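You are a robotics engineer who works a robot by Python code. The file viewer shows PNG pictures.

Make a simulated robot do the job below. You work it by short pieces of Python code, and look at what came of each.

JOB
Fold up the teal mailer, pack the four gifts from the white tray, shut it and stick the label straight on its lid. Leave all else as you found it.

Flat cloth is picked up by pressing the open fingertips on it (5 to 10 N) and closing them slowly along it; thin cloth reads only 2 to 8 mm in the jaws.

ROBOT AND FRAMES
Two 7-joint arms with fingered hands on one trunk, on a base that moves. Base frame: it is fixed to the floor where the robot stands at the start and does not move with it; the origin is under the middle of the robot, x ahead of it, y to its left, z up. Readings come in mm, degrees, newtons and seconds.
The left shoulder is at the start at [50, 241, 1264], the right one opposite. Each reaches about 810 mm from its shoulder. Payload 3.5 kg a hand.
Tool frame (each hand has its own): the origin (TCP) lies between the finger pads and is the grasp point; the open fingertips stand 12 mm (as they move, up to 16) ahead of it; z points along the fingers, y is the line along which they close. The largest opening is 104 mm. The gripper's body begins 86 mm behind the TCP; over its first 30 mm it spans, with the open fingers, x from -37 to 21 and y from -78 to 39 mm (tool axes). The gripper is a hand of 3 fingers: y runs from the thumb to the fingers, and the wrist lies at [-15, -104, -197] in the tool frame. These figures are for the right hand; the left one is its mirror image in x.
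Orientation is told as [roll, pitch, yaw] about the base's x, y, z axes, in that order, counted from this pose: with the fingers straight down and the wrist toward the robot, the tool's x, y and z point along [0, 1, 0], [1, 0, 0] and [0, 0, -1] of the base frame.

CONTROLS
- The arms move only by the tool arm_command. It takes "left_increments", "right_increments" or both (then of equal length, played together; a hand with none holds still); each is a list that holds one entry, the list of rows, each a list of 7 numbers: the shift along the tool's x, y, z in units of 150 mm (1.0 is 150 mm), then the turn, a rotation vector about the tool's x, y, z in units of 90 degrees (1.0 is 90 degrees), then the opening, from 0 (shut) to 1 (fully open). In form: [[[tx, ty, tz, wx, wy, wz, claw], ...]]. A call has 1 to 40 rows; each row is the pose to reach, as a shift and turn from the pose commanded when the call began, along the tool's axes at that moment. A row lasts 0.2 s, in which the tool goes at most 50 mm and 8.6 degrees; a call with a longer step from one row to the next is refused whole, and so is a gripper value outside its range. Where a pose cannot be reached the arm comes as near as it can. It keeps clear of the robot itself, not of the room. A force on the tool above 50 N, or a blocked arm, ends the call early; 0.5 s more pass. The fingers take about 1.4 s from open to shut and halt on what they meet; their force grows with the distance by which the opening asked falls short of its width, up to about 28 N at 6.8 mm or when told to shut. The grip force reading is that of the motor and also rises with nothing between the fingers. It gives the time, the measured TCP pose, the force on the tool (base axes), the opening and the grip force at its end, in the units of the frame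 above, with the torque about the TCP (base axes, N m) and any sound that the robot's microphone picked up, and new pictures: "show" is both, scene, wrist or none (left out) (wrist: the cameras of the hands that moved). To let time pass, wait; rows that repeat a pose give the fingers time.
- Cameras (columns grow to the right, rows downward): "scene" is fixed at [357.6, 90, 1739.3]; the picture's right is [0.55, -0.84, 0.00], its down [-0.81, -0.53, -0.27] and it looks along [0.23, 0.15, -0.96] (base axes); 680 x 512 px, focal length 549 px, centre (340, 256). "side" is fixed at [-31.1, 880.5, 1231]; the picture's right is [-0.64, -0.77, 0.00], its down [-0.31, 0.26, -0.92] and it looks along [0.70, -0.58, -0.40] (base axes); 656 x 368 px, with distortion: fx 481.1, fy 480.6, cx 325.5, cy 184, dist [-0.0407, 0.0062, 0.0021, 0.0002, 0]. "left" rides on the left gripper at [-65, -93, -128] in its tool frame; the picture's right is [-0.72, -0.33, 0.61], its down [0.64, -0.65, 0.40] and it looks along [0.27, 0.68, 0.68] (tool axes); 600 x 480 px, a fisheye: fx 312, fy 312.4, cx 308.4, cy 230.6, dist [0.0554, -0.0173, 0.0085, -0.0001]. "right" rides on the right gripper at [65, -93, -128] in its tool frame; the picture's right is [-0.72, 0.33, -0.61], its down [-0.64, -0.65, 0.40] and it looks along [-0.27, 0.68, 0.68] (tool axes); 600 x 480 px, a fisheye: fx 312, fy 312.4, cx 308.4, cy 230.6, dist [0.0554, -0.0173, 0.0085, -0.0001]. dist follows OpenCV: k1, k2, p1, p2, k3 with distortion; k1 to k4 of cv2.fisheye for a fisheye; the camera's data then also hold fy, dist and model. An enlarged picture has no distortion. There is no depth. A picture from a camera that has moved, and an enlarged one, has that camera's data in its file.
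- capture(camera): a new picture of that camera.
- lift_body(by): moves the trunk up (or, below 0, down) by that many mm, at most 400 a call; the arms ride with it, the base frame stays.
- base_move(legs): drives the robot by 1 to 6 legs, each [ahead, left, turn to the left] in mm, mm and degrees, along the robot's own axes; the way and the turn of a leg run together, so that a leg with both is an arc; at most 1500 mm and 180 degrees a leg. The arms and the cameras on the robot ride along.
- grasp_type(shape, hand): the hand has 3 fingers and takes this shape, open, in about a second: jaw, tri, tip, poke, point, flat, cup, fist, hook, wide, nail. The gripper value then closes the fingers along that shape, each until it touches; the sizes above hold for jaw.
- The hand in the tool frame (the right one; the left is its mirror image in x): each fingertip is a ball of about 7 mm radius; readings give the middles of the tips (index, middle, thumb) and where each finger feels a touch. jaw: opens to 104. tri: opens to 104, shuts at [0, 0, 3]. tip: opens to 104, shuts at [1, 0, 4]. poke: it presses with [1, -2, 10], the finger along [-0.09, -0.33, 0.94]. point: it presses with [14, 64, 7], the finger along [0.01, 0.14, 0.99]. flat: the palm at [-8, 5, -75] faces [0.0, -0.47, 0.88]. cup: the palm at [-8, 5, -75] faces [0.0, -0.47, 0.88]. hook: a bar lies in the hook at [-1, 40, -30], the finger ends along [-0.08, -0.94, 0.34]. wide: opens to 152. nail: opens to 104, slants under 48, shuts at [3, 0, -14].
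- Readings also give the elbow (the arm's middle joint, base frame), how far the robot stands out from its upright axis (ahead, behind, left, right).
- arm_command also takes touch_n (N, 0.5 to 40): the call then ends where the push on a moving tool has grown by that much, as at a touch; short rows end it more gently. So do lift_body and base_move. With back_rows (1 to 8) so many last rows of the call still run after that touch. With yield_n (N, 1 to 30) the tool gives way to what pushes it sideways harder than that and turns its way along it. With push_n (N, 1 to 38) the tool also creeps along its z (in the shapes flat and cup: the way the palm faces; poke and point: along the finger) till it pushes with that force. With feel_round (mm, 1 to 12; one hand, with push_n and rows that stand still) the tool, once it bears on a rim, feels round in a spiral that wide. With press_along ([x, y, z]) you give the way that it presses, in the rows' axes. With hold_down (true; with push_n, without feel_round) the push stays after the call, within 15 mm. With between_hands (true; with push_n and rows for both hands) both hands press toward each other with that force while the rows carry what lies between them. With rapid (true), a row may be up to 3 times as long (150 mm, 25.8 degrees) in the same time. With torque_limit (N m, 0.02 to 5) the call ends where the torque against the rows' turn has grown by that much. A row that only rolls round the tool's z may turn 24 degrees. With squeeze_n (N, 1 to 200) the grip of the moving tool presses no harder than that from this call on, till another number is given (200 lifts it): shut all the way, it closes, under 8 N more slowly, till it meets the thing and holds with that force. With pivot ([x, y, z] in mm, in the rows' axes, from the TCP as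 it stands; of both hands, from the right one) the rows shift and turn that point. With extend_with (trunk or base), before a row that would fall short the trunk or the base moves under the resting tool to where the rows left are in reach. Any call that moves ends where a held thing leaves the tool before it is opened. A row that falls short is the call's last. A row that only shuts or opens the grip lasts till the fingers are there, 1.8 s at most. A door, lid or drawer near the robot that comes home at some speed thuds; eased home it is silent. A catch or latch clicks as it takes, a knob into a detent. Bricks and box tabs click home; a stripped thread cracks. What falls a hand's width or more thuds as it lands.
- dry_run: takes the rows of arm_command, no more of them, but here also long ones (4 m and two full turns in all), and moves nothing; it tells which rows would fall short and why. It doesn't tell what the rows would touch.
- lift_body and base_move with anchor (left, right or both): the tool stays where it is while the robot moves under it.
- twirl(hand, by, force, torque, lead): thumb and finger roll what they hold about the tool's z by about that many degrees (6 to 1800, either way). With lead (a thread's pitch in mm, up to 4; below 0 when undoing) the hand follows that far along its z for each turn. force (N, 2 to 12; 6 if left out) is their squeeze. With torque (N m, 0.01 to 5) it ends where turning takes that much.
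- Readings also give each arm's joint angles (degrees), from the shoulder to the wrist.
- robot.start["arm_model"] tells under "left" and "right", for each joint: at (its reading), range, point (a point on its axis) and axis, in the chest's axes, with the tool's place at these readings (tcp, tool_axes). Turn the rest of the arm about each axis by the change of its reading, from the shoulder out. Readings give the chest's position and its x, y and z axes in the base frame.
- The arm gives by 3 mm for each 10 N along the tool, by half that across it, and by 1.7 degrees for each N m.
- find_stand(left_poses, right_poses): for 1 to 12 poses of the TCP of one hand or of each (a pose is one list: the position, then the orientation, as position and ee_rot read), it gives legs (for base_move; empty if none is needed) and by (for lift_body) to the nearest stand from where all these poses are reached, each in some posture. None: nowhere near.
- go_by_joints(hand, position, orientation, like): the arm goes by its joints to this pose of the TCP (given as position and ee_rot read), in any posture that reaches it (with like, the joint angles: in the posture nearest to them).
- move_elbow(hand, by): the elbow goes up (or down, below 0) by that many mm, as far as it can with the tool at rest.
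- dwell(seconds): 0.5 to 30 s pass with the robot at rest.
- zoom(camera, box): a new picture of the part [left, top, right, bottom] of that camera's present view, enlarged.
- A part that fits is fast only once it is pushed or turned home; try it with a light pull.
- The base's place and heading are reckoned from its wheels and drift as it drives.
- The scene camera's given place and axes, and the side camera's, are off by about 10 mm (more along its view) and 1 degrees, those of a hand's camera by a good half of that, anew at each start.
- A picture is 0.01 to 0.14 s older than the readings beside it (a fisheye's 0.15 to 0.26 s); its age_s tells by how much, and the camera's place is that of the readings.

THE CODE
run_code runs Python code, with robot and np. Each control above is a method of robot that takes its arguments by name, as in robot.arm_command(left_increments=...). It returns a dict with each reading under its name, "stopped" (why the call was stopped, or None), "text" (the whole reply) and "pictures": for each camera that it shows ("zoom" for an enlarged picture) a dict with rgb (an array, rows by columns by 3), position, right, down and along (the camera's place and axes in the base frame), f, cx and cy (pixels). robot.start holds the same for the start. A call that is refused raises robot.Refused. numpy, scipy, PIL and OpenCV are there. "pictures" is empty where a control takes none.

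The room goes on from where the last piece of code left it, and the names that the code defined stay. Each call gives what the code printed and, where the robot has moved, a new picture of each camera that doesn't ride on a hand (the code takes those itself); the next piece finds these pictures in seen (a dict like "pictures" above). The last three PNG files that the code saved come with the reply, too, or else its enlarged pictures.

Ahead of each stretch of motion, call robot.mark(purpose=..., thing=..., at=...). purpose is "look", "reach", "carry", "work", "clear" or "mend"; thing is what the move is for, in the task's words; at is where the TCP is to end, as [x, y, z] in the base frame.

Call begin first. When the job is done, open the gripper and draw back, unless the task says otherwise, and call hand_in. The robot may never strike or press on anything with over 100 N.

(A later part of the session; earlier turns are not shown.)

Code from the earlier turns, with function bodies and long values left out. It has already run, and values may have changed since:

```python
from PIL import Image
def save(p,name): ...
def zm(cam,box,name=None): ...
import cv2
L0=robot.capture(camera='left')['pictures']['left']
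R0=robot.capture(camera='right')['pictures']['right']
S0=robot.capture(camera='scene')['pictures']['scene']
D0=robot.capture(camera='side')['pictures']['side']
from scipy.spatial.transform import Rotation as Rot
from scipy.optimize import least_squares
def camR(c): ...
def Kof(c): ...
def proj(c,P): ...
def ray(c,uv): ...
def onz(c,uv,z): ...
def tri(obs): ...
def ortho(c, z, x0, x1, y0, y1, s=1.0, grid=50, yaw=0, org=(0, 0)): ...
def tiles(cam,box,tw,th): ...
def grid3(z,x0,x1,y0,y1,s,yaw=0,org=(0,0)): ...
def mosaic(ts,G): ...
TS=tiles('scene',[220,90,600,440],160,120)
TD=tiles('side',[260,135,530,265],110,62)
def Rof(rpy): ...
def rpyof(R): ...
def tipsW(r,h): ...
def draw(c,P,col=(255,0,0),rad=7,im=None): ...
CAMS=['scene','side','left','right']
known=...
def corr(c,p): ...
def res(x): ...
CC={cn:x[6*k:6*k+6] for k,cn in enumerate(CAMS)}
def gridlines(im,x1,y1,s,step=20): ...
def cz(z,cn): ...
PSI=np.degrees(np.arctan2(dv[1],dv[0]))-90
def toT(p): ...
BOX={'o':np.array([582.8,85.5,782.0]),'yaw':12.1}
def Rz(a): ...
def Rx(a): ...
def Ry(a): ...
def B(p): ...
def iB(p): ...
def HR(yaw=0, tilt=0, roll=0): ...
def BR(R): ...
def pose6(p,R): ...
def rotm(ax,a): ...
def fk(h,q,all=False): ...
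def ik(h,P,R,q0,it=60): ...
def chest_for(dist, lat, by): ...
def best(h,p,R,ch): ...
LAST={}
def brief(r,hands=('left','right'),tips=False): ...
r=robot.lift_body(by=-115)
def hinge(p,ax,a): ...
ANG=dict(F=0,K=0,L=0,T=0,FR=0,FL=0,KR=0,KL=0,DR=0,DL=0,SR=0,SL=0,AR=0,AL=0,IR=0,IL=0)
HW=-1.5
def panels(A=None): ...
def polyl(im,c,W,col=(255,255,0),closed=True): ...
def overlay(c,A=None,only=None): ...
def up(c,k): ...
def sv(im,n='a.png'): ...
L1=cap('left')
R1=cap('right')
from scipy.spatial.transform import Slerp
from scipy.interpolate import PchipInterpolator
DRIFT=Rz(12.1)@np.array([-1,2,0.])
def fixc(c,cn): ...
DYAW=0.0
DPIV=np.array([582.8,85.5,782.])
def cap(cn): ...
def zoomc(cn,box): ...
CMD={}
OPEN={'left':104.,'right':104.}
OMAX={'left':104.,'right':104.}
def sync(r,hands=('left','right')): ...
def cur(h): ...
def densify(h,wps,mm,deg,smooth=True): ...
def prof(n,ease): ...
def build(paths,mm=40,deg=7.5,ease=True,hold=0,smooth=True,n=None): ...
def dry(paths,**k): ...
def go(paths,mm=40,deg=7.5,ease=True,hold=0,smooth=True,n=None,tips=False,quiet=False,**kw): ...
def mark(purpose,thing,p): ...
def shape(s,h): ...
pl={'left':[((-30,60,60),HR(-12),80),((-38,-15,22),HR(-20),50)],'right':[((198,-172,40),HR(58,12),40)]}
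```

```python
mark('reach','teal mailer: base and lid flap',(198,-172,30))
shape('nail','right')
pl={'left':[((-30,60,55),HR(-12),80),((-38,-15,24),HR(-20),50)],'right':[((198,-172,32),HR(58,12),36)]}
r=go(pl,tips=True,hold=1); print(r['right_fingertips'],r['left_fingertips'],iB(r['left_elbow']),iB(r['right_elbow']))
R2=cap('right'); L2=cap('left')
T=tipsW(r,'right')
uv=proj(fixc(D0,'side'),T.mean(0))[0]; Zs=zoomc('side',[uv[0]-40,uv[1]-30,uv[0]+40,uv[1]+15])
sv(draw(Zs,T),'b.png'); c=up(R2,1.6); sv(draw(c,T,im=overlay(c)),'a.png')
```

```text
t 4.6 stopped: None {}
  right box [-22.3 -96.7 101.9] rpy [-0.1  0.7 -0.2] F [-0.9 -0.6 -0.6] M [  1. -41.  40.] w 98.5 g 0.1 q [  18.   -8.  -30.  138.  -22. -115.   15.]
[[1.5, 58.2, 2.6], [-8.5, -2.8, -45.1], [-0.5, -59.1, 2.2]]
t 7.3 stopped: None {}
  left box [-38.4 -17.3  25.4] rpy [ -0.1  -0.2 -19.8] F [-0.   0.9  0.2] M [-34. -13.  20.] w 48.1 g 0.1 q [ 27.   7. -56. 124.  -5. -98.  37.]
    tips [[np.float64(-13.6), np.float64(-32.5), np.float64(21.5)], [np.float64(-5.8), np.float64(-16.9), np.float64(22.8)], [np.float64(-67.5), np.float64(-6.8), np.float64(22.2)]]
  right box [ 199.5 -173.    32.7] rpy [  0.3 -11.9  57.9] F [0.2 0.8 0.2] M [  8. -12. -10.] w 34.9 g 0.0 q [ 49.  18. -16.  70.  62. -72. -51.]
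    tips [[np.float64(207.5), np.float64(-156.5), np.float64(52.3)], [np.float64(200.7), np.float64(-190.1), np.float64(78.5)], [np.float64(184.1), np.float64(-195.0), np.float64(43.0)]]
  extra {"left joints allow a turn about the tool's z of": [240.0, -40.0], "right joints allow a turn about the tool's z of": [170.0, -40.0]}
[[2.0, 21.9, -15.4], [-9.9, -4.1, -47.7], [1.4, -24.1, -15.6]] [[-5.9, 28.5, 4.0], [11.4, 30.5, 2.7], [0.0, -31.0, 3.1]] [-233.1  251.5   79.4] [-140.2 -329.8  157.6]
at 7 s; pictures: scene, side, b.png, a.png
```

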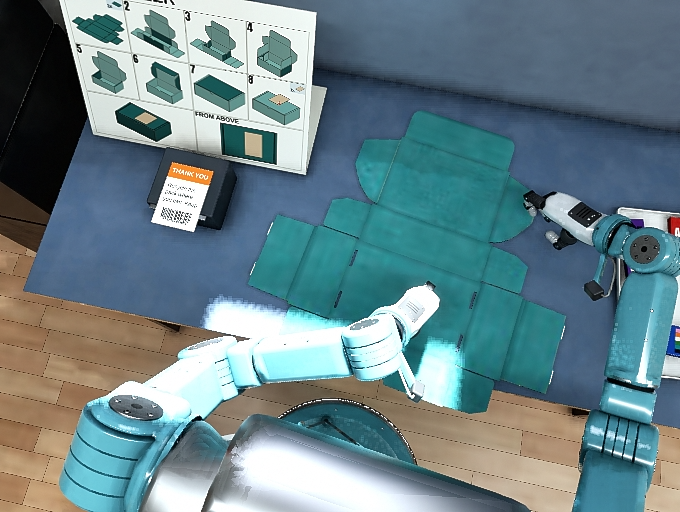

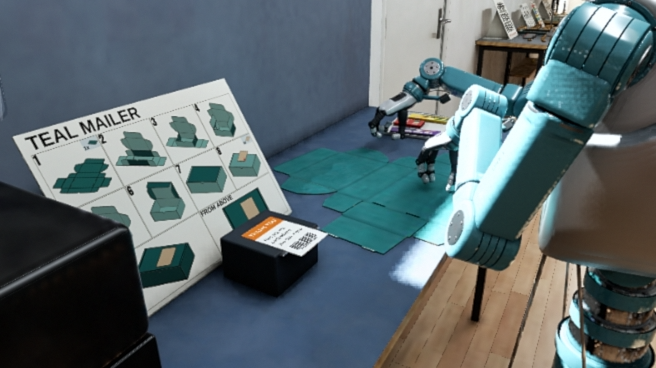

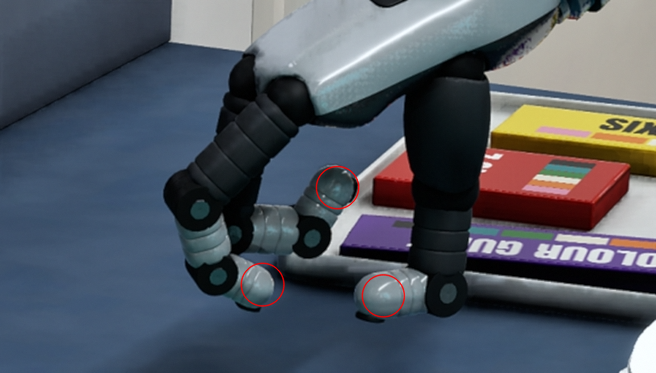

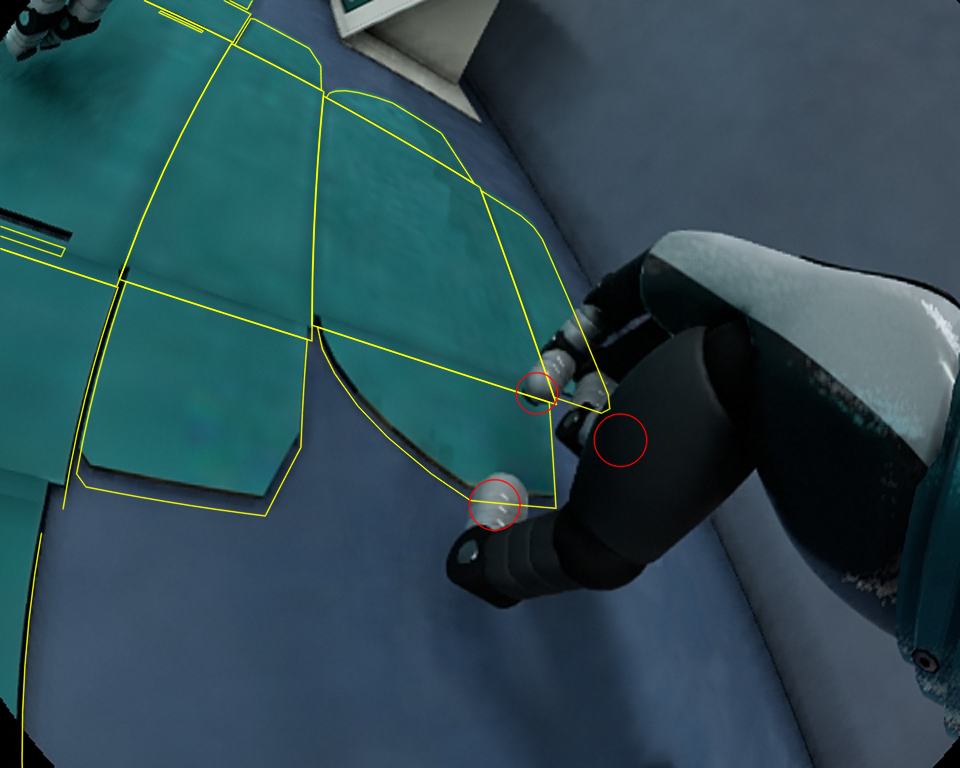

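```python
def brief(r,hands=('left','right'),tips=False):
    LAST['r']=r
    print('t',r.get('clock'),'stopped:',r.get('stopped'))
    for h in hands:
        R=Rz(-BOX['yaw'])@Rof(r[h+'_ee_rot'])
        print(' ',h,'box',iB(r[h+'_position']),'rpy',rpyof(R),'F',np.array(r[h+'_ft_force'])@Rz(BOX['yaw']),'M',np.round(np.array(r[h+'_moment'])@Rz(BOX['yaw'])*1000),'w',r[h+'_grip_width'],'g',r[h+'_grasp_force'],'q',np.round(r[h+'_joint angles']),'elb',iB(r[h+'_elbow']).round())
        if tips: print('    tips',*[iB(t) for t in tipsW(r,h)])
    std={'stopped','text','clock','pictures','trunk travel left (down, up)','robot x, y, heading','stands out','chest position','chest axes'}
    ex={k:v for k,v in r.items() if k not in std and 'joints allow' not in k and not any(k==h+'_'+s for h in ('left','right') for s in ('position','ee_rot','ft_force','moment','grip_width','grasp_force','shape','fingertips','joint angles','elbow'))}
    if ex: print('  extra',ex)
mark('work','teal mailer: hold the base down',(-38,-15,8))
r=go({'left':[((-38,-15,15),)]},n=2,ease=False,hold=6,push_n=16,hold_down=True,tips=True)
print(r['text'][-600:])
```

```text
t 9.2 stopped: None
  left box [-36.8 -18.8  12.8] rpy [ -0.2  -0.3 -20. ] F [ 0.1 -0.  16.5] M [  88.  267. -110.] w 49.9 g 0.0 q [ 26.   8. -56. 122.  -5. -95.  38.] elb [-239.  256.   79.]
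    tips [ -9.  -35.7   9.2] [ -2.7 -19.6   8.6] [-67.8  -6.4  10.1]
  extra {'left_mean force': [-0.46, 0.44, 17.38], 'left_still pressing with': 16, 'left_touch': [None, [8.8, 31.2, 11.5], [-3.2, -37.8, 12.1]], 'right_mean force': [0.0, 0.16, -0.11]}
11]
right_moment: [0.0, -0.02, 0.04]
right_grip_width: 36.7
right_grasp_force: 0.0
right_shape: nail
right_fingertips: [[0.9, 25.3, -13.7], [-8.9, -3.7, -47.0], [0.6, -25.5, -14.8]]
right_joint angles: [48.9, 18.2, -16.2, 70.4, 62.2, -72.4, -50.6]
right_elbow: [513.4, -264.6, 939.6]
left joints allow a turn about the tool's z of: [240.0, -40.0]
trunk travel left (down, up): [-245.0, 509.0]
robot x, y, heading: [170.1, -1.1, 12.1]
stands out: [658.0, 240.0, 332.0, 392.0]
chest position: [230.2, 10.6, 1150.6]
chest axes: [[0.9639, 0.2009, -0.175], [-0.2041, 0.979, 0.0], [0.1713, 0.0357, 0.9846]]
at 9 s; pictures: scene, side
```

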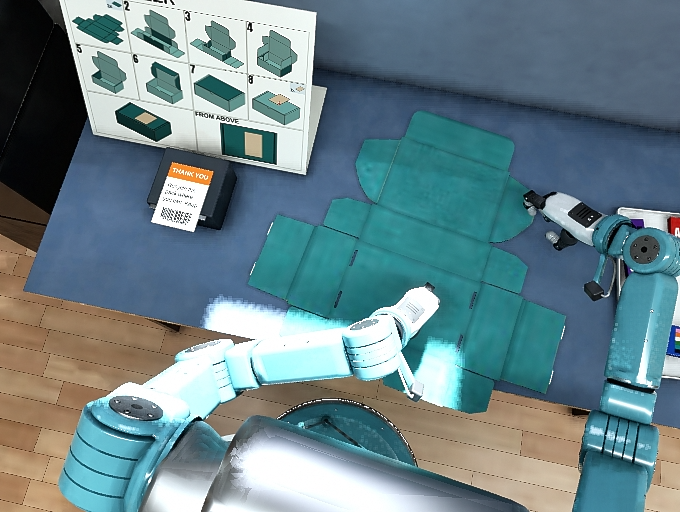

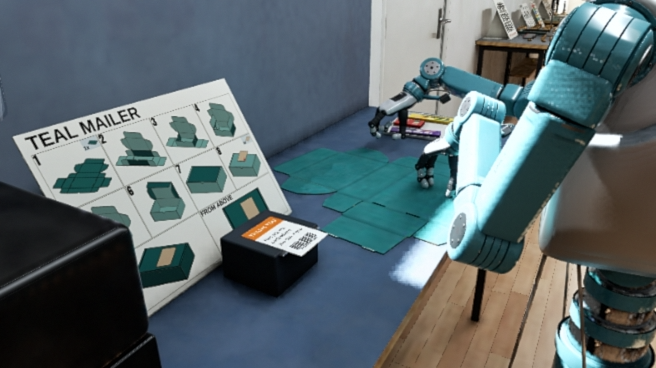

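```python
from scipy.ndimage import map_coordinates, gaussian_filter
def uncorr(c,p):
    c=dict(c); Rm=Rot.from_rotvec(np.radians(p[3:6])).as_matrix().T@camR(c)
    c['position']=np.array(c['position'])-p[:3]@Rm; c['right'],c['down'],c['along']=Rm; return c
def teal(c):
    f=c['rgb'].astype(float); return gaussian_filter(f[...,1]-0.5*f[...,0]-0.5*f[...,2],0.6)
half=[(370,0),(370,83),None,(350,102.5),(303,102.5),None,(294.5,107.5),(271.5,173),(217.5,173),(200,163.5),(182,151),None,(149,122),(146.5,162),(134,187),(83,187),None,(73.5,203),(71,273.5),(56,273.5),None,(24,273.5),(-24,273.5),None,(-56,273.5),(-71,273.5),(-73.5,203)]
SEG=[]
for s in(1,-1):
    for a,b in zip(half[:-1],half[1:]):
        if a is None or b is None: continue
        a_=np.array([a[0],s*a[1],0.]); b_=np.array([b[0],s*b[1],0.]); Ln=np.linalg.norm(b_-a_); d=(b_-a_)/Ln; nrm=s*np.array([d[1],-d[0],0])
        for t in np.arange(4,Ln-3,7): SEG.append((a_+d*t,nrm))
SP=np.array([s[0] for s in SEG]); SN=np.array([s[1] for s in SEG])
def edgeobs(c,toW,rng=8):
    tl=teal(c); H,W=tl.shape; out=[]; ts=np.arange(-rng,rng+.01,.25)
    for i,(p,n) in enumerate(SEG):
        Pw=np.array([toW(p+n*t) for t in ts[[0,-1]]]); Pw=np.linspace(Pw[0],Pw[1],len(ts))
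        if np.any((Pw-c['position'])@c['along']<10): continue
        uv=proj(c,Pw)
        if uv.min()<3 or uv[:,0].max()>W-4 or uv[:,1].max()>H-4 or np.linalg.norm(uv[0]-uv[-1])<7: continue
        v=map_coordinates(tl,[uv[:,1]-.5,uv[:,0]-.5],order=1); hi=np.median(v[:8]); lo=np.median(v[-8:])
        rgb=c['rgb'][int(uv[-1,1]),int(uv[-1,0])].astype(int); rgb0=c['rgb'][int(uv[0,1]),int(uv[0,0])].astype(int)
        if hi-lo<22 or not(rgb[2]>rgb[0]+15 and rgb[2]>rgb[1]+8) or rgb0[1]>170: continue
        th=(hi+max(lo,0))/2; k=np.argmax(v<th)
        if k<2 or np.any(v[k+6:]>th): continue
        out.append((i,camR(c)@ray(c,(uv[k]+uv[k-1])/2)[1]))
    return out
OLDCC={k:v.copy() for k,v in CC.items()}
R3=cap('right'); 
views=[('left',0,L0),('right',0,R0),('left',1,uncorr(L1,CC['left'])),('right',1,uncorr(R1,CC['right'])),('left',1,uncorr(L2,CC['left'])),('right',1,uncorr(R2,CC['right']))]+[('scene',0,t) for t in TS]+[('side',0,t) for t in TD]
EO=[]
for cn,k,c in views:
    o=edgeobs(corr(c,CC[cn]),lambda p:B(p)-(0 if k else DRIFT),9 if cn in('left','right') else 6); EO.append(o)
print([len(o) for o in EO])
# ball centres seen by the right camera
own=[('right',uncorr(R2,CC['right']),(499/1.6,502/1.6),T[2],1.0),('right',uncorr(R2,CC['right']),(541/1.6,383/1.6),T[0],1.5)]
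def res2(x,show=False):
    r=[]; 
    for k,cn in enumerate(CAMS):
        s=(1 if k<2 else .55); r+=list(x[6*k:6*k+3]/(s*np.array([6,6,12]))) + list(x[6*k+3:6*k+6]/(s*0.6))
    r+=list((x[27:30]-x[24:27])/np.array([3,3,.4]))+[(x[30]-1)/.004]
    for (cn,k,c),o in zip(views,EO):
        if not o: continue
        j=CAMS.index(cn); cc=corr(c,x[6*j:6*j+6]); b=x[24+3*k:27+3*k]
        idx=[a[0] for a in o]; d=np.array([a[1] for a in o])@camR(cc); P=cc['position']+d*((783-cc['position'][2])/d[:,2])[:,None]
        Q=(P-[b[0],b[1],783])@Rz(b[2]); e=np.sum((Q-SP[idx]*x[30])*SN[idx],1); r+=list(e/2.0)
        if show and cn in('left','right'): print(cn,k,np.round(e.std(),2),np.round(e.mean(),2))
    for cn,Z,uv,P,s in known+own:
        j=CAMS.index(cn); cc=corr(Z,x[6*j:6*j+6]); d=(camR(Z)@ray(Z,uv)[1])@camR(cc); e=np.cross(P-cc['position'],d); r+=list(e/s)
        if show: print(cn,e)
    return np.array(r)
x0=np.r_[np.concatenate([CC[c] for c in CAMS]),582.8,85.5,12.1,581.5,87,12.1,1]
s2=least_squares(res2,x0,loss='soft_l1',x_scale=np.r_[np.ones(30),.01]); res2(s2.x,True)
with np.printoptions(precision=2): print(s2.x[:24].reshape(4,6),s2.x[24:30],s2.x[30])
```

```text
[78, 98, 57, 71, 84, 55, 26, 39, 13, 0, 52, 12, 0, 0, 36, 34, 32, 18, 62, 44, 22, 48, 0, 17, 27, 3, 0]
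left 0 0.55 -0.33
right 0 0.62 -0.26
left 1 0.58 0.29
right 1 0.71 0.58
left 1 0.59 0.05
right 1 0.67 -0.28
side [ 0.3 -0.4  1.3]
side [-0.7 -0.8  0.6]
side [0.3 0.1 0.2]
scene [1.4 2.5 0.4]
scene [ 0.5  1.9 -0.5]
scene [ 1.6 -0.7  0.4]
right [-0.  -0.5 -0.4]
right [ 2.  -0.8  1.4]
[[ 9.44 -0.05 -1.47 -0.05  0.07 -0.81]
 [ 5.    0.48 -4.68 -0.16  0.05 -0.42]
 [-4.9   5.72 14.03 -0.24 -0.02  0.24]
 [-0.52  6.53  0.46 -1.03  0.44 -0.2 ]] [580.73  89.58  12.14 578.03  91.06  12.22] 1.0012955814804134
at 9 s; pictures: none, as the robot has not moved
```

```python
for k,cn in enumerate(CAMS): CC[cn]=s2.x[6*k:6*k+6].copy()
BOX['o']=np.array([578.03,91.06,783.]); BOX['yaw']=12.22
DPIV=np.array([580.73,89.58,783.]); DRIFT=BOX['o']-DPIV; DYAW=0.08
mark('reach','teal mailer: lid side flap',(204,-157,-8))
r=go({'right':[((204,-157,2),HR(58,6))]},mm=20,quiet=True)
r=go({'right':[((204,-157,-13),)]},mm=3,ease=False,touch_n=2.5,tips=True); print(r['right_fingertips'])
T=tipsW(r,'right')
uv=proj(fixc(D0,'side'),T[[0,2]].mean(0))[0]; Zs=zoomc('side',[uv[0]-36,uv[1]-26,uv[0]+36,uv[1]+14]); save(Zs,'b.png')
c=cap('right'); uv=proj(c,T[2])[0]; Zr=zoomc('right',[uv[0]-60,uv[1]-65,uv[0]+70,uv[1]+40]); sv(overlay(Zr),'a.png')
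```

```text
t 12.1 stopped: stopped in row 5 (right hand): the force on the tool changed by as much as was asked; the commanded pose now lies on the row's line, as far along as the tool got
  right box [ 203.3 -157.2   -8. ] rpy [ 0.1 -6.1 57.7] F [ 0.3 -1.   2.6] M [-76.  27.  20.] w 35.8 g 0.0 q [ 51.  14. -21.  63.  56. -70. -50.] elb [-127. -312.  160.]
    tips [ 215.2 -136.7    8.3] [ 206.3 -169.3   38.3] [ 188.4 -179.6    4. ]
  extra {'left_still pressing with': 16, 'left_touch': [None, [9.2, 31.0, 12.0], [-3.8, -37.2, 12.0]], 'right_touch': [None, None, [-2.5, -27.9, -7.1]], 'stopped in row 5 (right hand)': "the force on the tool changed by as much as was asked; the commanded pose now lies on the row's line, as far along as the tool got"}
[[0.9, 25.3, -13.7], [-8.9, -3.7, -47.0], [0.6, -25.5, -14.8]]
at 12 s; pictures: scene, side, b.png, a.png
```

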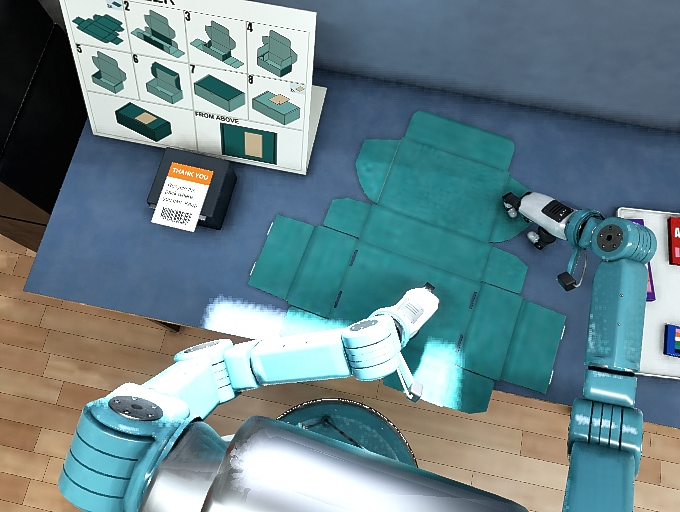

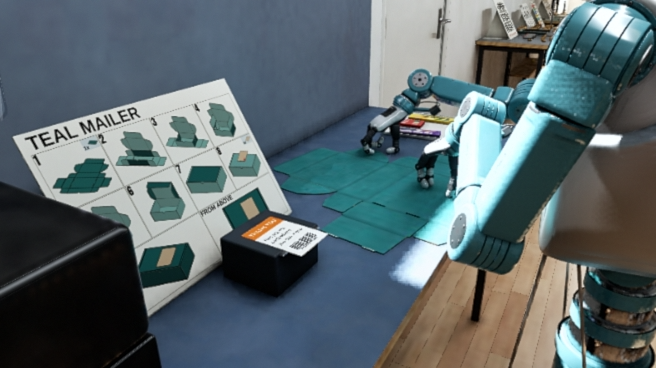

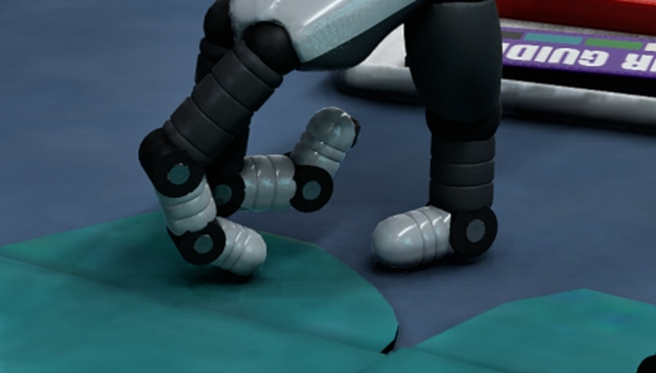

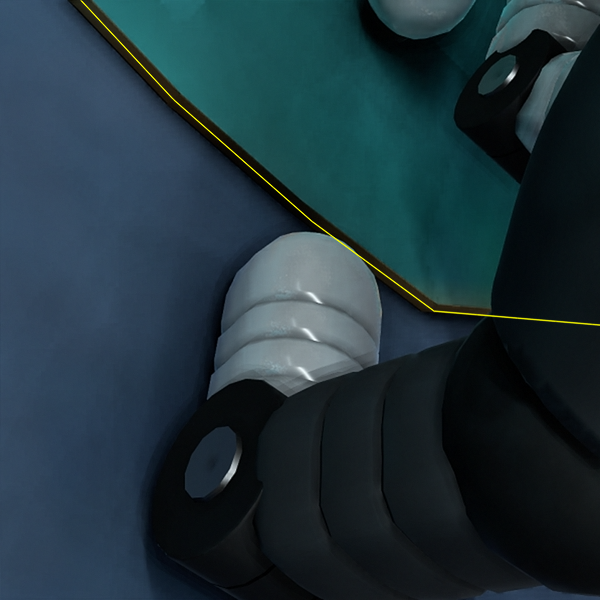

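```python
mark('work','teal mailer: scoop the lid flap',(213,-142,-8))
p,R=cur('right'); d=np.array([np.cos(np.radians(58)),np.sin(np.radians(58)),0])
r=go({'right':[(p+d*20+[0,0,-0.4],)]},mm=2,ease=False,touch_n=4.5,tips=True); print(r['right_fingertips'])
T=tipsW(r,'right')
uv=proj(fixc(D0,'side'),T[[0,2]].mean(0))[0]; Zs=zoomc('side',[uv[0]-36,uv[1]-26,uv[0]+36,uv[1]+14]); save(Zs,'b.png')
c=cap('right'); uv=proj(c,T[2])[0]; Zr=zoomc('right',[uv[0]-60,uv[1]-65,uv[0]+70,uv[1]+40]); sv(overlay(Zr),'a.png')
```

```text
t 14.6 stopped: stopped in row 10 (right hand): the force on the tool changed by as much as was asked; the commanded pose now lies on the row's line, as far along as the tool got
  right box [ 210.  -146.    -6.9] rpy [-0.1 -6.  57.8] F [-0.7 -1.2  0.9] M [-29.   6.  30.] w 36.3 g 0.1 q [ 53.  13. -22.  61.  56. -69. -50.] elb [-120. -306.  166.]
    tips [ 221.9 -125.5    9.4] [ 212.9 -158.    39.5] [ 195.1 -168.5    5.2]
  extra {'left_still pressing with': 16, 'left_touch': [[-9.3, 33.8, 12.4], [9.0, 30.6, 11.6], [-4.2, -35.9, 10.8]], 'right_touch': [None, None, [-3.5, -23.9, -7.8]], 'stopped in row 10 (right hand)': "the force on the tool changed by as much as was asked; the commanded pose now lies on the row's line, as far along as the tool got"}
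[[0.9, 25.3, -13.7], [-8.9, -3.7, -47.0], [0.6, -25.5, -14.8]]
at 15 s; pictures: scene, side, b.png, a.png
```

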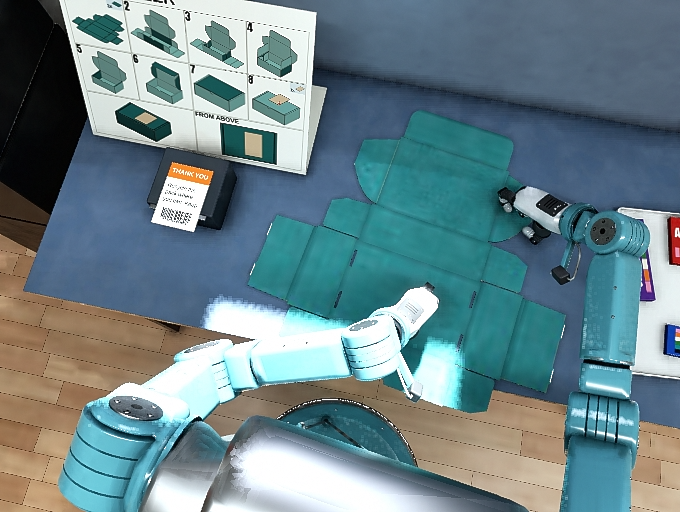

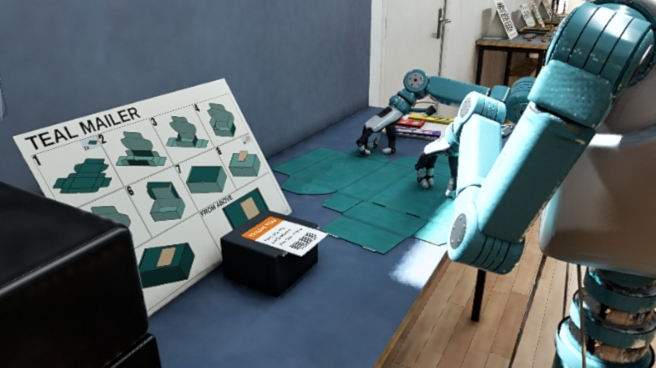

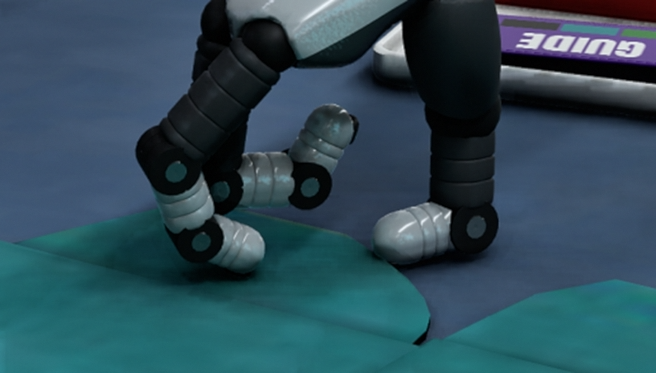

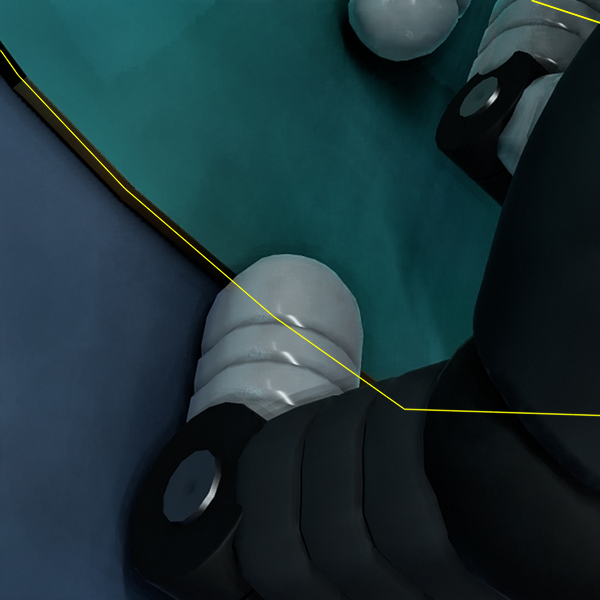

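```python
def fitflat(cs,sel=None,rng=7):
    EO=[(c,[o for o in edgeobs(c,B,rng) if sel is None or sel(SP[o[0]])]) for c in cs]
    def f(b):
        r=[]
        for c,o in EO:
            if not o: continue
            idx=[a[0] for a in o]; d=np.array([a[1] for a in o])@camR(c); P=c['position']+d*((783-c['position'][2])/d[:,2])[:,None]
            r+=list(np.sum(((P-[b[0],b[1],783])@Rz(b[2])-SP[idx]*1.0013)*SN[idx],1))
        return np.array(r)
    s=least_squares(f,[BOX['o'][0],BOX['o'][1],BOX['yaw']],loss='soft_l1'); print('n',len(s.fun),'rms',s.fun.std().round(2),'shift',iB([s.x[0],s.x[1],783]),'dyaw',round(s.x[2]-BOX['yaw'],2)); return s.x
b=fitflat([zoomc('scene',bx) for bx in ([340,100,560,265],[235,190,400,315],[440,250,600,420])])
b2=fitflat([cap('right')])
uv=proj(fixc(S0,'scene'),T[2])[0]; Za=zoomc('scene',[uv[0]-35,uv[1]-35,uv[0]+35,uv[1]+20]); save(Za,'a.png')
c=cap('left'); print(proj(c,T[2]))
```

```text
n 160 rms 0.21 shift [0.2 0.2 0. ] dyaw 0.3
n 45 rms 0.5 shift [-0.2 -0.5  0. ] dyaw 0.36
[[280.6  71.3]]
at 15 s; pictures: a.png
```

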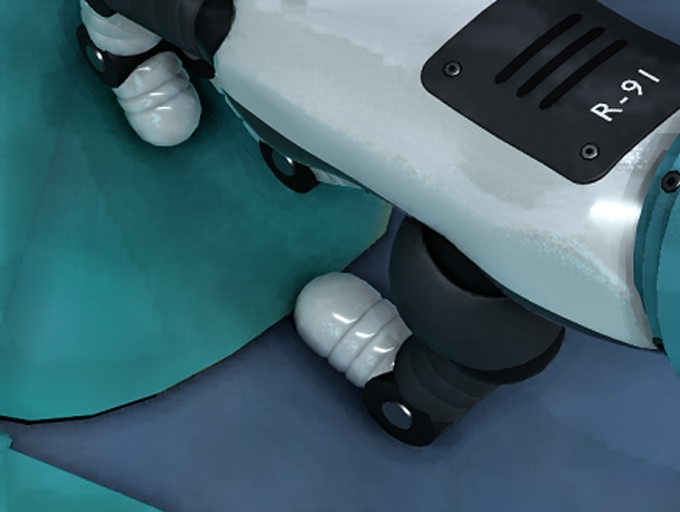

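```python
BOX['o']=np.array([b[0],b[1],783.]); BOX['yaw']=float(b[2])
p,R=cur('right')
r=go({'right':[(p+d*1.8+[0,0,-0.6],),(p+d*2.6+[0,0,4],),(p+d*3.6+[0,0,12],)]},mm=2.5,ease=False,hold=2,tips=True); print(r['right_fingertips'])
T=tipsW(r,'right')
uv=proj(fixc(D0,'side'),T[[0,2]].mean(0))[0]; Zs=zoomc('side',[uv[0]-36,uv[1]-22,uv[0]+36,uv[1]+18]); save(Zs,'b.png')
```

```text
t 16.9 stopped: None
  right box [ 212.8 -144.1    3.8] rpy [ 0.  -6.1 57.5] F [-0.4  0.1  0.3] M [-17.  14.  30.] w 35.2 g 0.1 q [ 54.  13. -22.  61.  56. -70. -49.] elb [-121. -302.  167.]
    tips [ 224.8 -123.6   20.1] [ 215.7 -156.2   50.1] [ 196.9 -164.8   16.6]
  extra {'left_mean force': [0.37, 1.37, 15.95], 'left_still pressing with': 16, 'left_touch': [[-10.3, 33.2, 12.1], [8.9, 30.7, 12.1], [-3.7, -35.4, 11.0]], 'right_mean force': [-0.1, -0.15, 0.01]}
[[0.9, 25.3, -13.7], [-8.9, -3.7, -47.0], [2.3, -24.5, -15.5]]
at 17 s; pictures: scene, side, b.png
```

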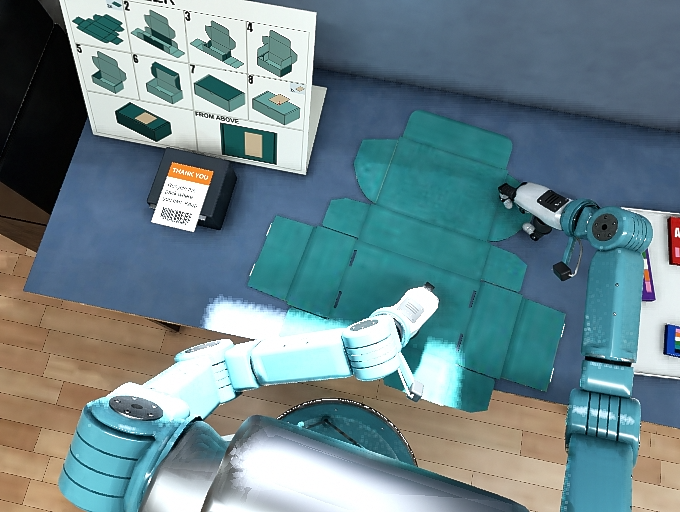

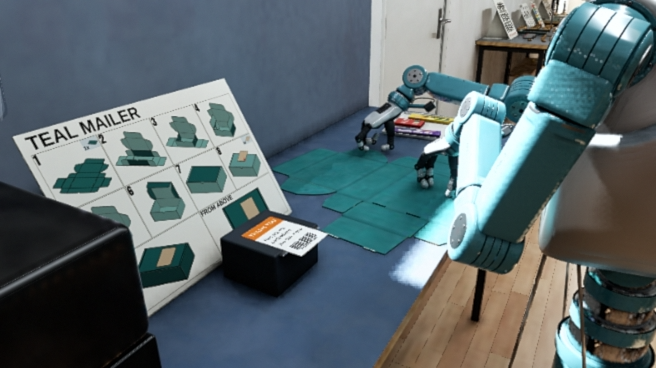

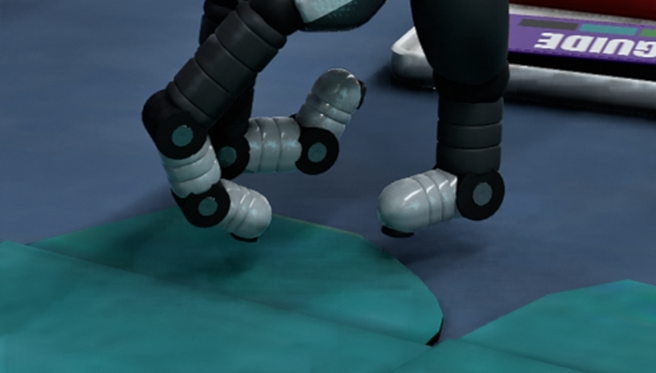

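```python
c=cap('right'); uv=proj(c,T[0])[0]; Zr=zoomc('right',[uv[0]-32,uv[1]-28,uv[0]+32,uv[1]+28])
g=lambda im:(255*(im/255.)**0.55).astype(np.uint8)
c=cap('left'); TLp=tipsW(r,'left'); uv=proj(c,TLp[2])[0]; Zl=zoomc('left',[uv[0]-40,uv[1]-40,uv[0]+40,uv[1]+40])
sv(np.hstack([g(Zr['rgb']),g(Zl['rgb'])]),'a.png')
sv(cv2.resize(g(Zs['rgb'])[150:270,170:530],None,fx=3,fy=3,interpolation=cv2.INTER_CUBIC),'b.png')
```

```text
at 17 s; pictures: a.png, b.png
```

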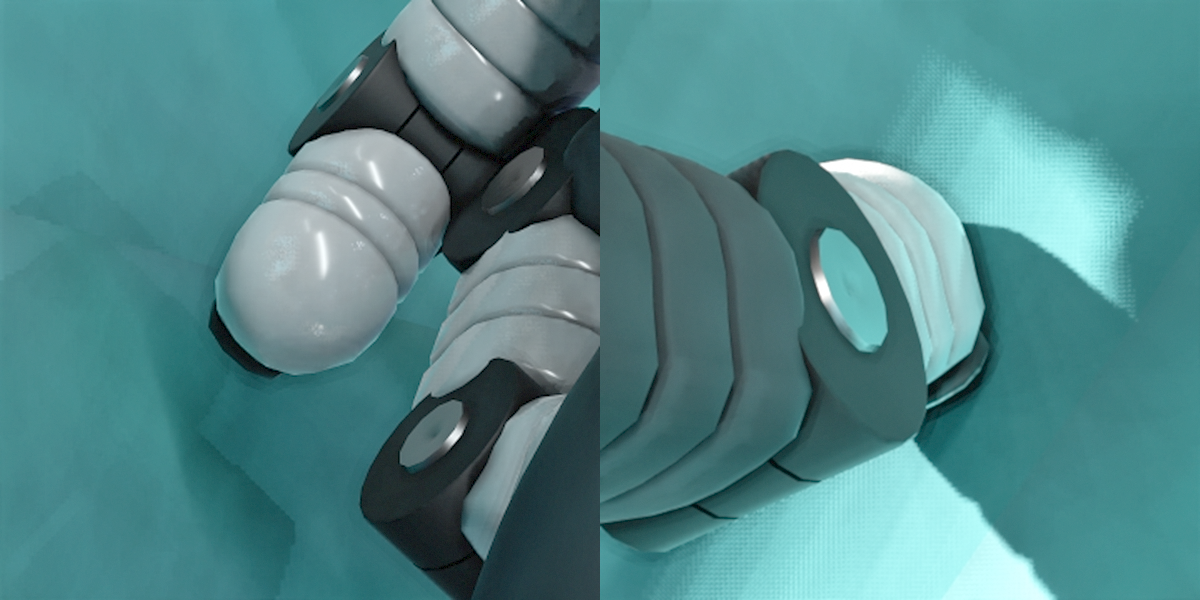

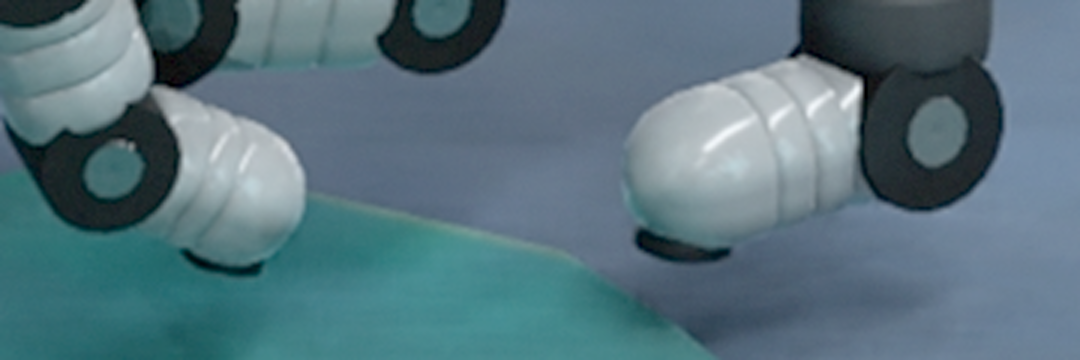

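```python
def fromT(p):
    a=np.radians(PSI); return np.array([p[0]*np.cos(a)-p[1]*np.sin(a),p[0]*np.sin(a)+p[1]*np.cos(a)]+list(p[2:]))
b=fitflat([zoomc('scene',bx) for bx in ([340,100,560,265],[235,190,400,315],[440,250,600,420])])
BOX['o']=np.array([b[0],b[1],783.]); BOX['yaw']=float(b[2])
rx,ry,rh=LAST['r']['robot x, y, heading']
newo=fromT([454-2+48,-125,783.]); newyaw=PSI+0.08; dth=newyaw-BOX['yaw']
rel=iB([rx,ry,783]); newr=newo+Rz(newyaw)@rel
leg=Rz(-rh-dth/2)@(newr-[rx,ry,783]); print(leg,dth,newo)
pL=iB(LAST['r']['left_position'])
robot.mark(purpose='work',thing='teal mailer: slide it to the table edge',at=[float(v) for v in newo+Rz(newyaw)@pL])
r=robot.base_move(legs=[[float(leg[0]),float(leg[1]),float(dth)]])
BOX['o']=newo; BOX['yaw']=newyaw; sync(r); brief(r,tips=True); print(r['robot x, y, heading'])
```

```text
n 162 rms 0.22 shift [0.3 0.4 0. ] dyaw 0.35
[-72.1 -70.2   0. ] 7.862420943726324 [512.   59.3 783. ]
t 18.6 stopped: None
  left box [-32.  -22.9  11.6] rpy [ -0.1  -0.5 -20.8] F [ 3.7  0.3 14.9] M [ 72. 219. -30.] w 51.2 g 0.1 q [ 26.   8. -56. 122.  -5. -95.  38.] elb [-231.  254.   79.]
    tips [ -4.6 -40.2   8.1] [  1.4 -23.4   7.9] [-63.4 -12.3   8.3]
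  right box [ 212.1 -147.     3.9] rpy [ 0.2 -6.  57. ] F [-0.8 -0.4 -0.3] M [ 35.   8. -10.] w 35.2 g 0.1 q [ 54.  13. -22.  61.  56. -70. -49.] elb [-119. -303.  170.]
    tips [ 224.3 -126.7   20.2] [ 215.  -159.2   50.2] [ 196.1 -167.6   16.8]
  extra {'left_touch': [[-10.3, 34.2, 11.2], [9.8, 29.2, 12.2], [-4.4, -37.7, 11.6]]}
[122.5, -89.8, 19.5]
at 19 s; pictures: scene, side, 125_zoom.png, 126_zoom.png, 127_zoom.png
```

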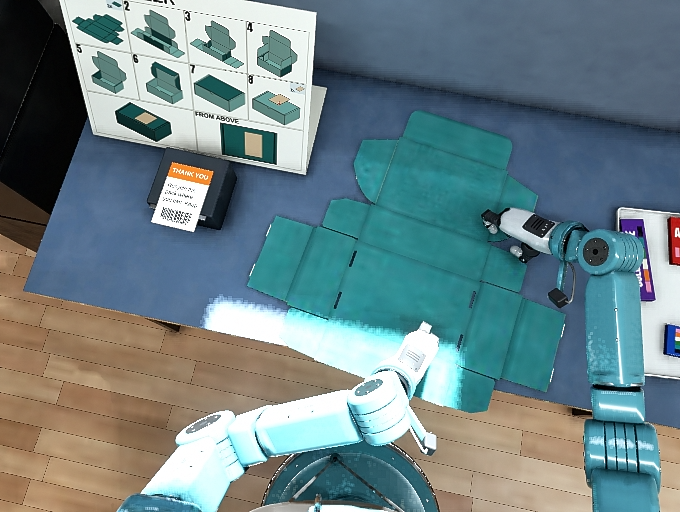

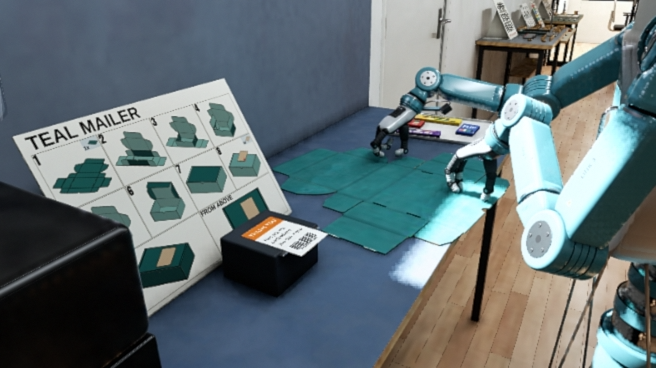

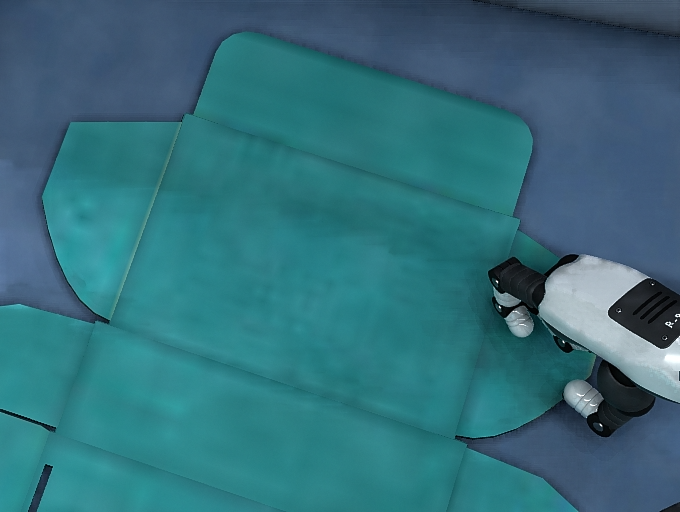

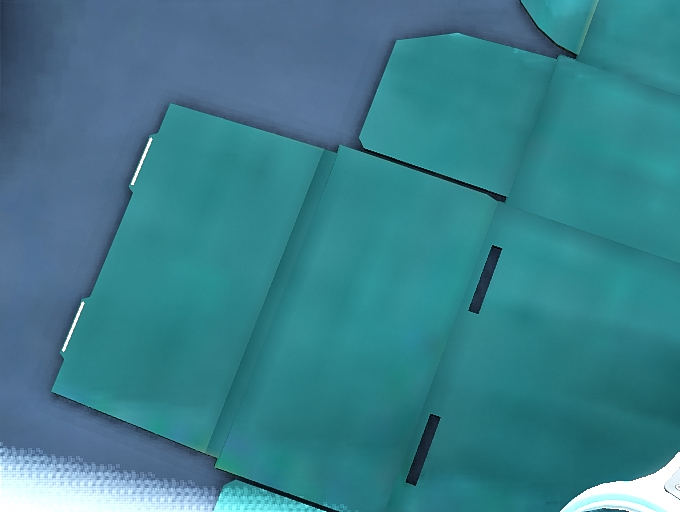

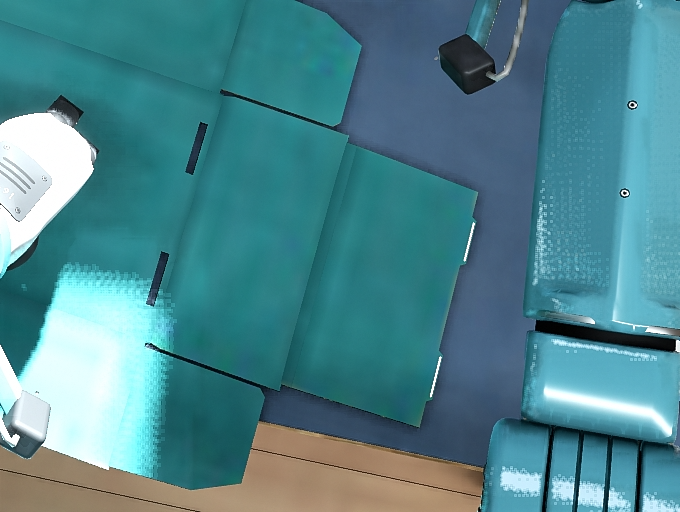

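```python
def tiny(): Image.new('RGB',(8,8)).save('t.png')
BOX['o']=np.array([b[0],b[1],783.]); BOX['yaw']=float(b[2])
bs=fitflat([zoomc('scene',bx) for bx in ([340,100,560,265],[235,190,400,315],[440,250,600,420])])
BOX['o']=np.array([bs[0],bs[1],783.]); BOX['yaw']=float(bs[2])
Lc=cap('left'); Rc=cap('right')
fitflat([Lc],rng=10); fitflat([Rc],rng=10); bh=fitflat([Lc,Rc],rng=10)
brief(LAST['r'],tips=True); print(iB(list(LAST['r']['robot x, y, heading'][:2])+[783]))
sv(np.hstack([overlay(Lc),overlay(Rc)]))
```

```text
n 160 rms 0.2 shift [-0.7 -0.1  0. ] dyaw -0.0
n 42 rms 0.54 shift [-0.8 -1.   0. ] dyaw 0.4
n 48 rms 0.59 shift [-0.8  1.2  0. ] dyaw 0.12
n 90 rms 0.8 shift [-0.5 -0.1  0. ] dyaw 0.32
t 18.6 stopped: None
  left box [-99.9 -43.8  11.6] rpy [ -0.1  -0.5 -13. ] F [ 3.7  0.8 14.9] M [ 41. 226. -30.] w 51.2 g 0.1 q [ 26.   8. -56. 122.  -5. -95.  38.] elb [-335.  203.   79.]
    tips [-70.3 -57.1   8.1] [-66.7 -39.7   7.9] [-132.4  -37.5    8.3]
  right box [ 159.  -133.3    3.9] rpy [ 0.2 -6.  64.8] F [-0.7 -0.5 -0.3] M [ 34.  13. -10.] w 35.2 g 0.1 q [ 54.  13. -22.  61.  56. -70. -49.] elb [-148. -333.  170.]
    tips [ 168.3 -111.5   20.2] [ 163.5 -145.    50.2] [ 145.9 -155.9   16.8]
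  extra {'left_touch': [[-10.3, 34.2, 11.2], [9.8, 29.2, 12.2], [-4.4, -37.7, 11.6]]}
[-484.2  -75.4    0. ]
at 19 s; pictures: a.png
```

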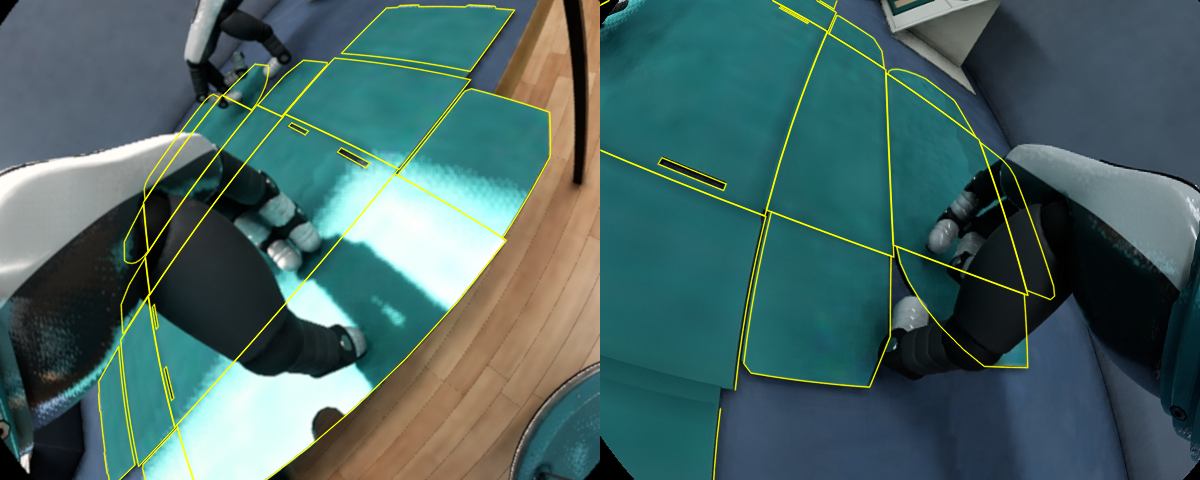

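```python
def rebase(bs,bh):
    # make the fixed cameras agree with the hands: blank pose bs (fixed cams) -> bh (robot frame)
    global DYAW,DRIFT
    da=bh[2]-bs[2]; q=DPIV+DRIFT; DRIFT=np.array([bh[0],bh[1],783.])+Rz(da)@(q-[bs[0],bs[1],783.])-DPIV; DYAW+=da
    BOX['o']=np.array([bh[0],bh[1],783.]); BOX['yaw']=float(bh[2])
rebase(bs,bh); sync(LAST['r'])
def tcp_for(tip_box,R,tip_tool): return np.array(tip_box,float)-R@np.array(tip_tool,float)
TH=np.array([1.5,-25,-15.])   # right thumb tip centre in the nail shape at 36 mm
Rf=HR(35,32)
pl={'left':[((-95,-38,30),HR(-20)),((-20,20,36),HR(-65)),((10,30,22),HR(-80))],
    'right':[((140,-145,40),HR(60,10)),((-60,-150,60),HR(42,25)),(tcp_for((-166,-88,22),Rf,TH),Rf)]}
print(pl['right'][-1][0]); dry(pl); dry({'right':pl['right']+[(tcp_for((-166,-88,-14),Rf,TH),Rf),(tcp_for((-136,-88,-14),Rf,TH),Rf)]})
```

```text
[-141.3  -72.5   22.5]
11 rows: every row is in reach
left fingertips at the last pose, as now bent (base frame): [[588.0, 91.0, 801.0], [603.0, 99.0, 801.0], [566.0, 154.0, 802.0]]
right fingertips at the last pose, as now bent (base frame): [[465.0, 0.0, 829.0], [445.0, -38.0, 842.0], [436.0, -31.0, 803.0]]
13 rows: every row is in reach
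right fingertips at the last pose, as now bent (base frame): [[495.0, 7.0, 793.0], [474.0, -31.0, 806.0], [465.0, -25.0, 767.0]]
at 19 s; pictures: scene, side
```

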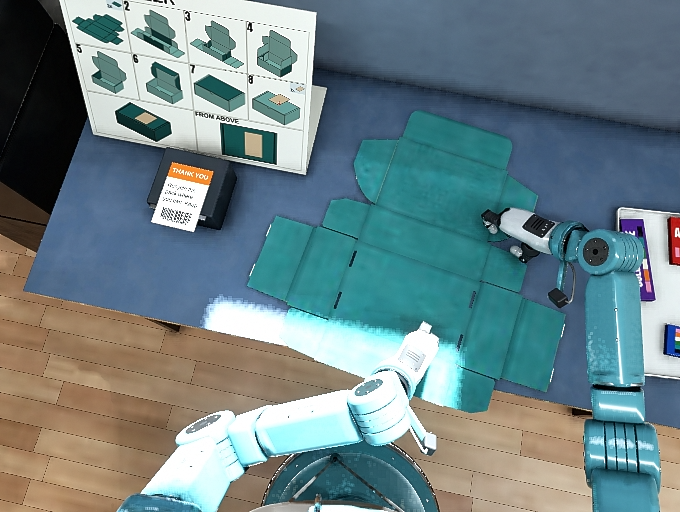

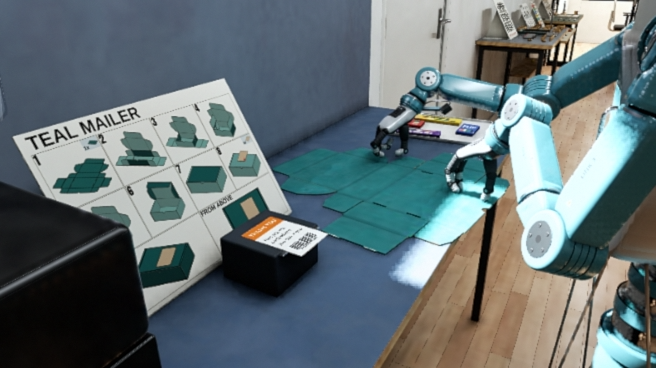

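```python
mark('reach','teal mailer: front wall',pl['right'][-1][0])
r=go(pl,quiet=True)
mark('work','teal mailer: hold the base down',(10,30,10))
r=go({'left':[((10,30,14),)]},n=2,ease=False,hold=4,push_n=18,hold_down=True,tips=True)
pt=tcp_for((-136,-88,-14),Rf,TH); mark('reach','teal mailer: under the front wall',pt)
r=go({'right':[(tcp_for((-166,-88,-11),Rf,TH),Rf),(tcp_for((-158,-88,-15),Rf,TH),Rf),(pt,Rf)]},mm=15,tips=True)
c=cap('right'); sv(overlay(up(c,1.3)))
```

```text
t 23.1 stopped: None
  left box [11.3 28.2 12. ] rpy [  0.    0.  -79.9] F [-1.3  2.4 19.5] M [382.  95.  30.] w 50.2 g 0.1 q [ 53.  20. -46.  85.  68. -76. -44.] elb [-227.  280.  167.]
    tips [10.7 -4.2  7.9] [27.8 -3.2  7.7] [ 4.8 60.1  8.9]
  extra {'left_mean force': [-1.66, 0.98, 20.32], 'left_still pressing with': 18, 'left_touch': [[-10.2, 34.3, 12.4], [8.2, 31.0, 11.6], [-4.3, -37.6, 11.7]], 'right_mean force': [0.26, -0.24, 0.08]}
t 24.8 stopped: None
  right box [-111.7  -72.4  -14.9] rpy [  0.1 -31.9  34.7] F [-4.5 -0.1  0.8] M [   4.  -73. -140.] w 35.4 g 0.0 q [-18.  10. -27. 127.  -3. -28.  -1.] elb [-491. -353.   90.]
    tips [-100.5  -63.5   10.1] [-129.6  -95.7   23. ] [-138.   -87.7  -16. ]
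  extra {'left_still pressing with': 18, 'left_touch': [None, [8.2, 31.3, 11.9], [-3.9, -37.7, 11.1]], 'right_touch': [None, None, [-6.6, -40.0, -39.1]]}
at 25 s; pictures: scene, side, a.png
```

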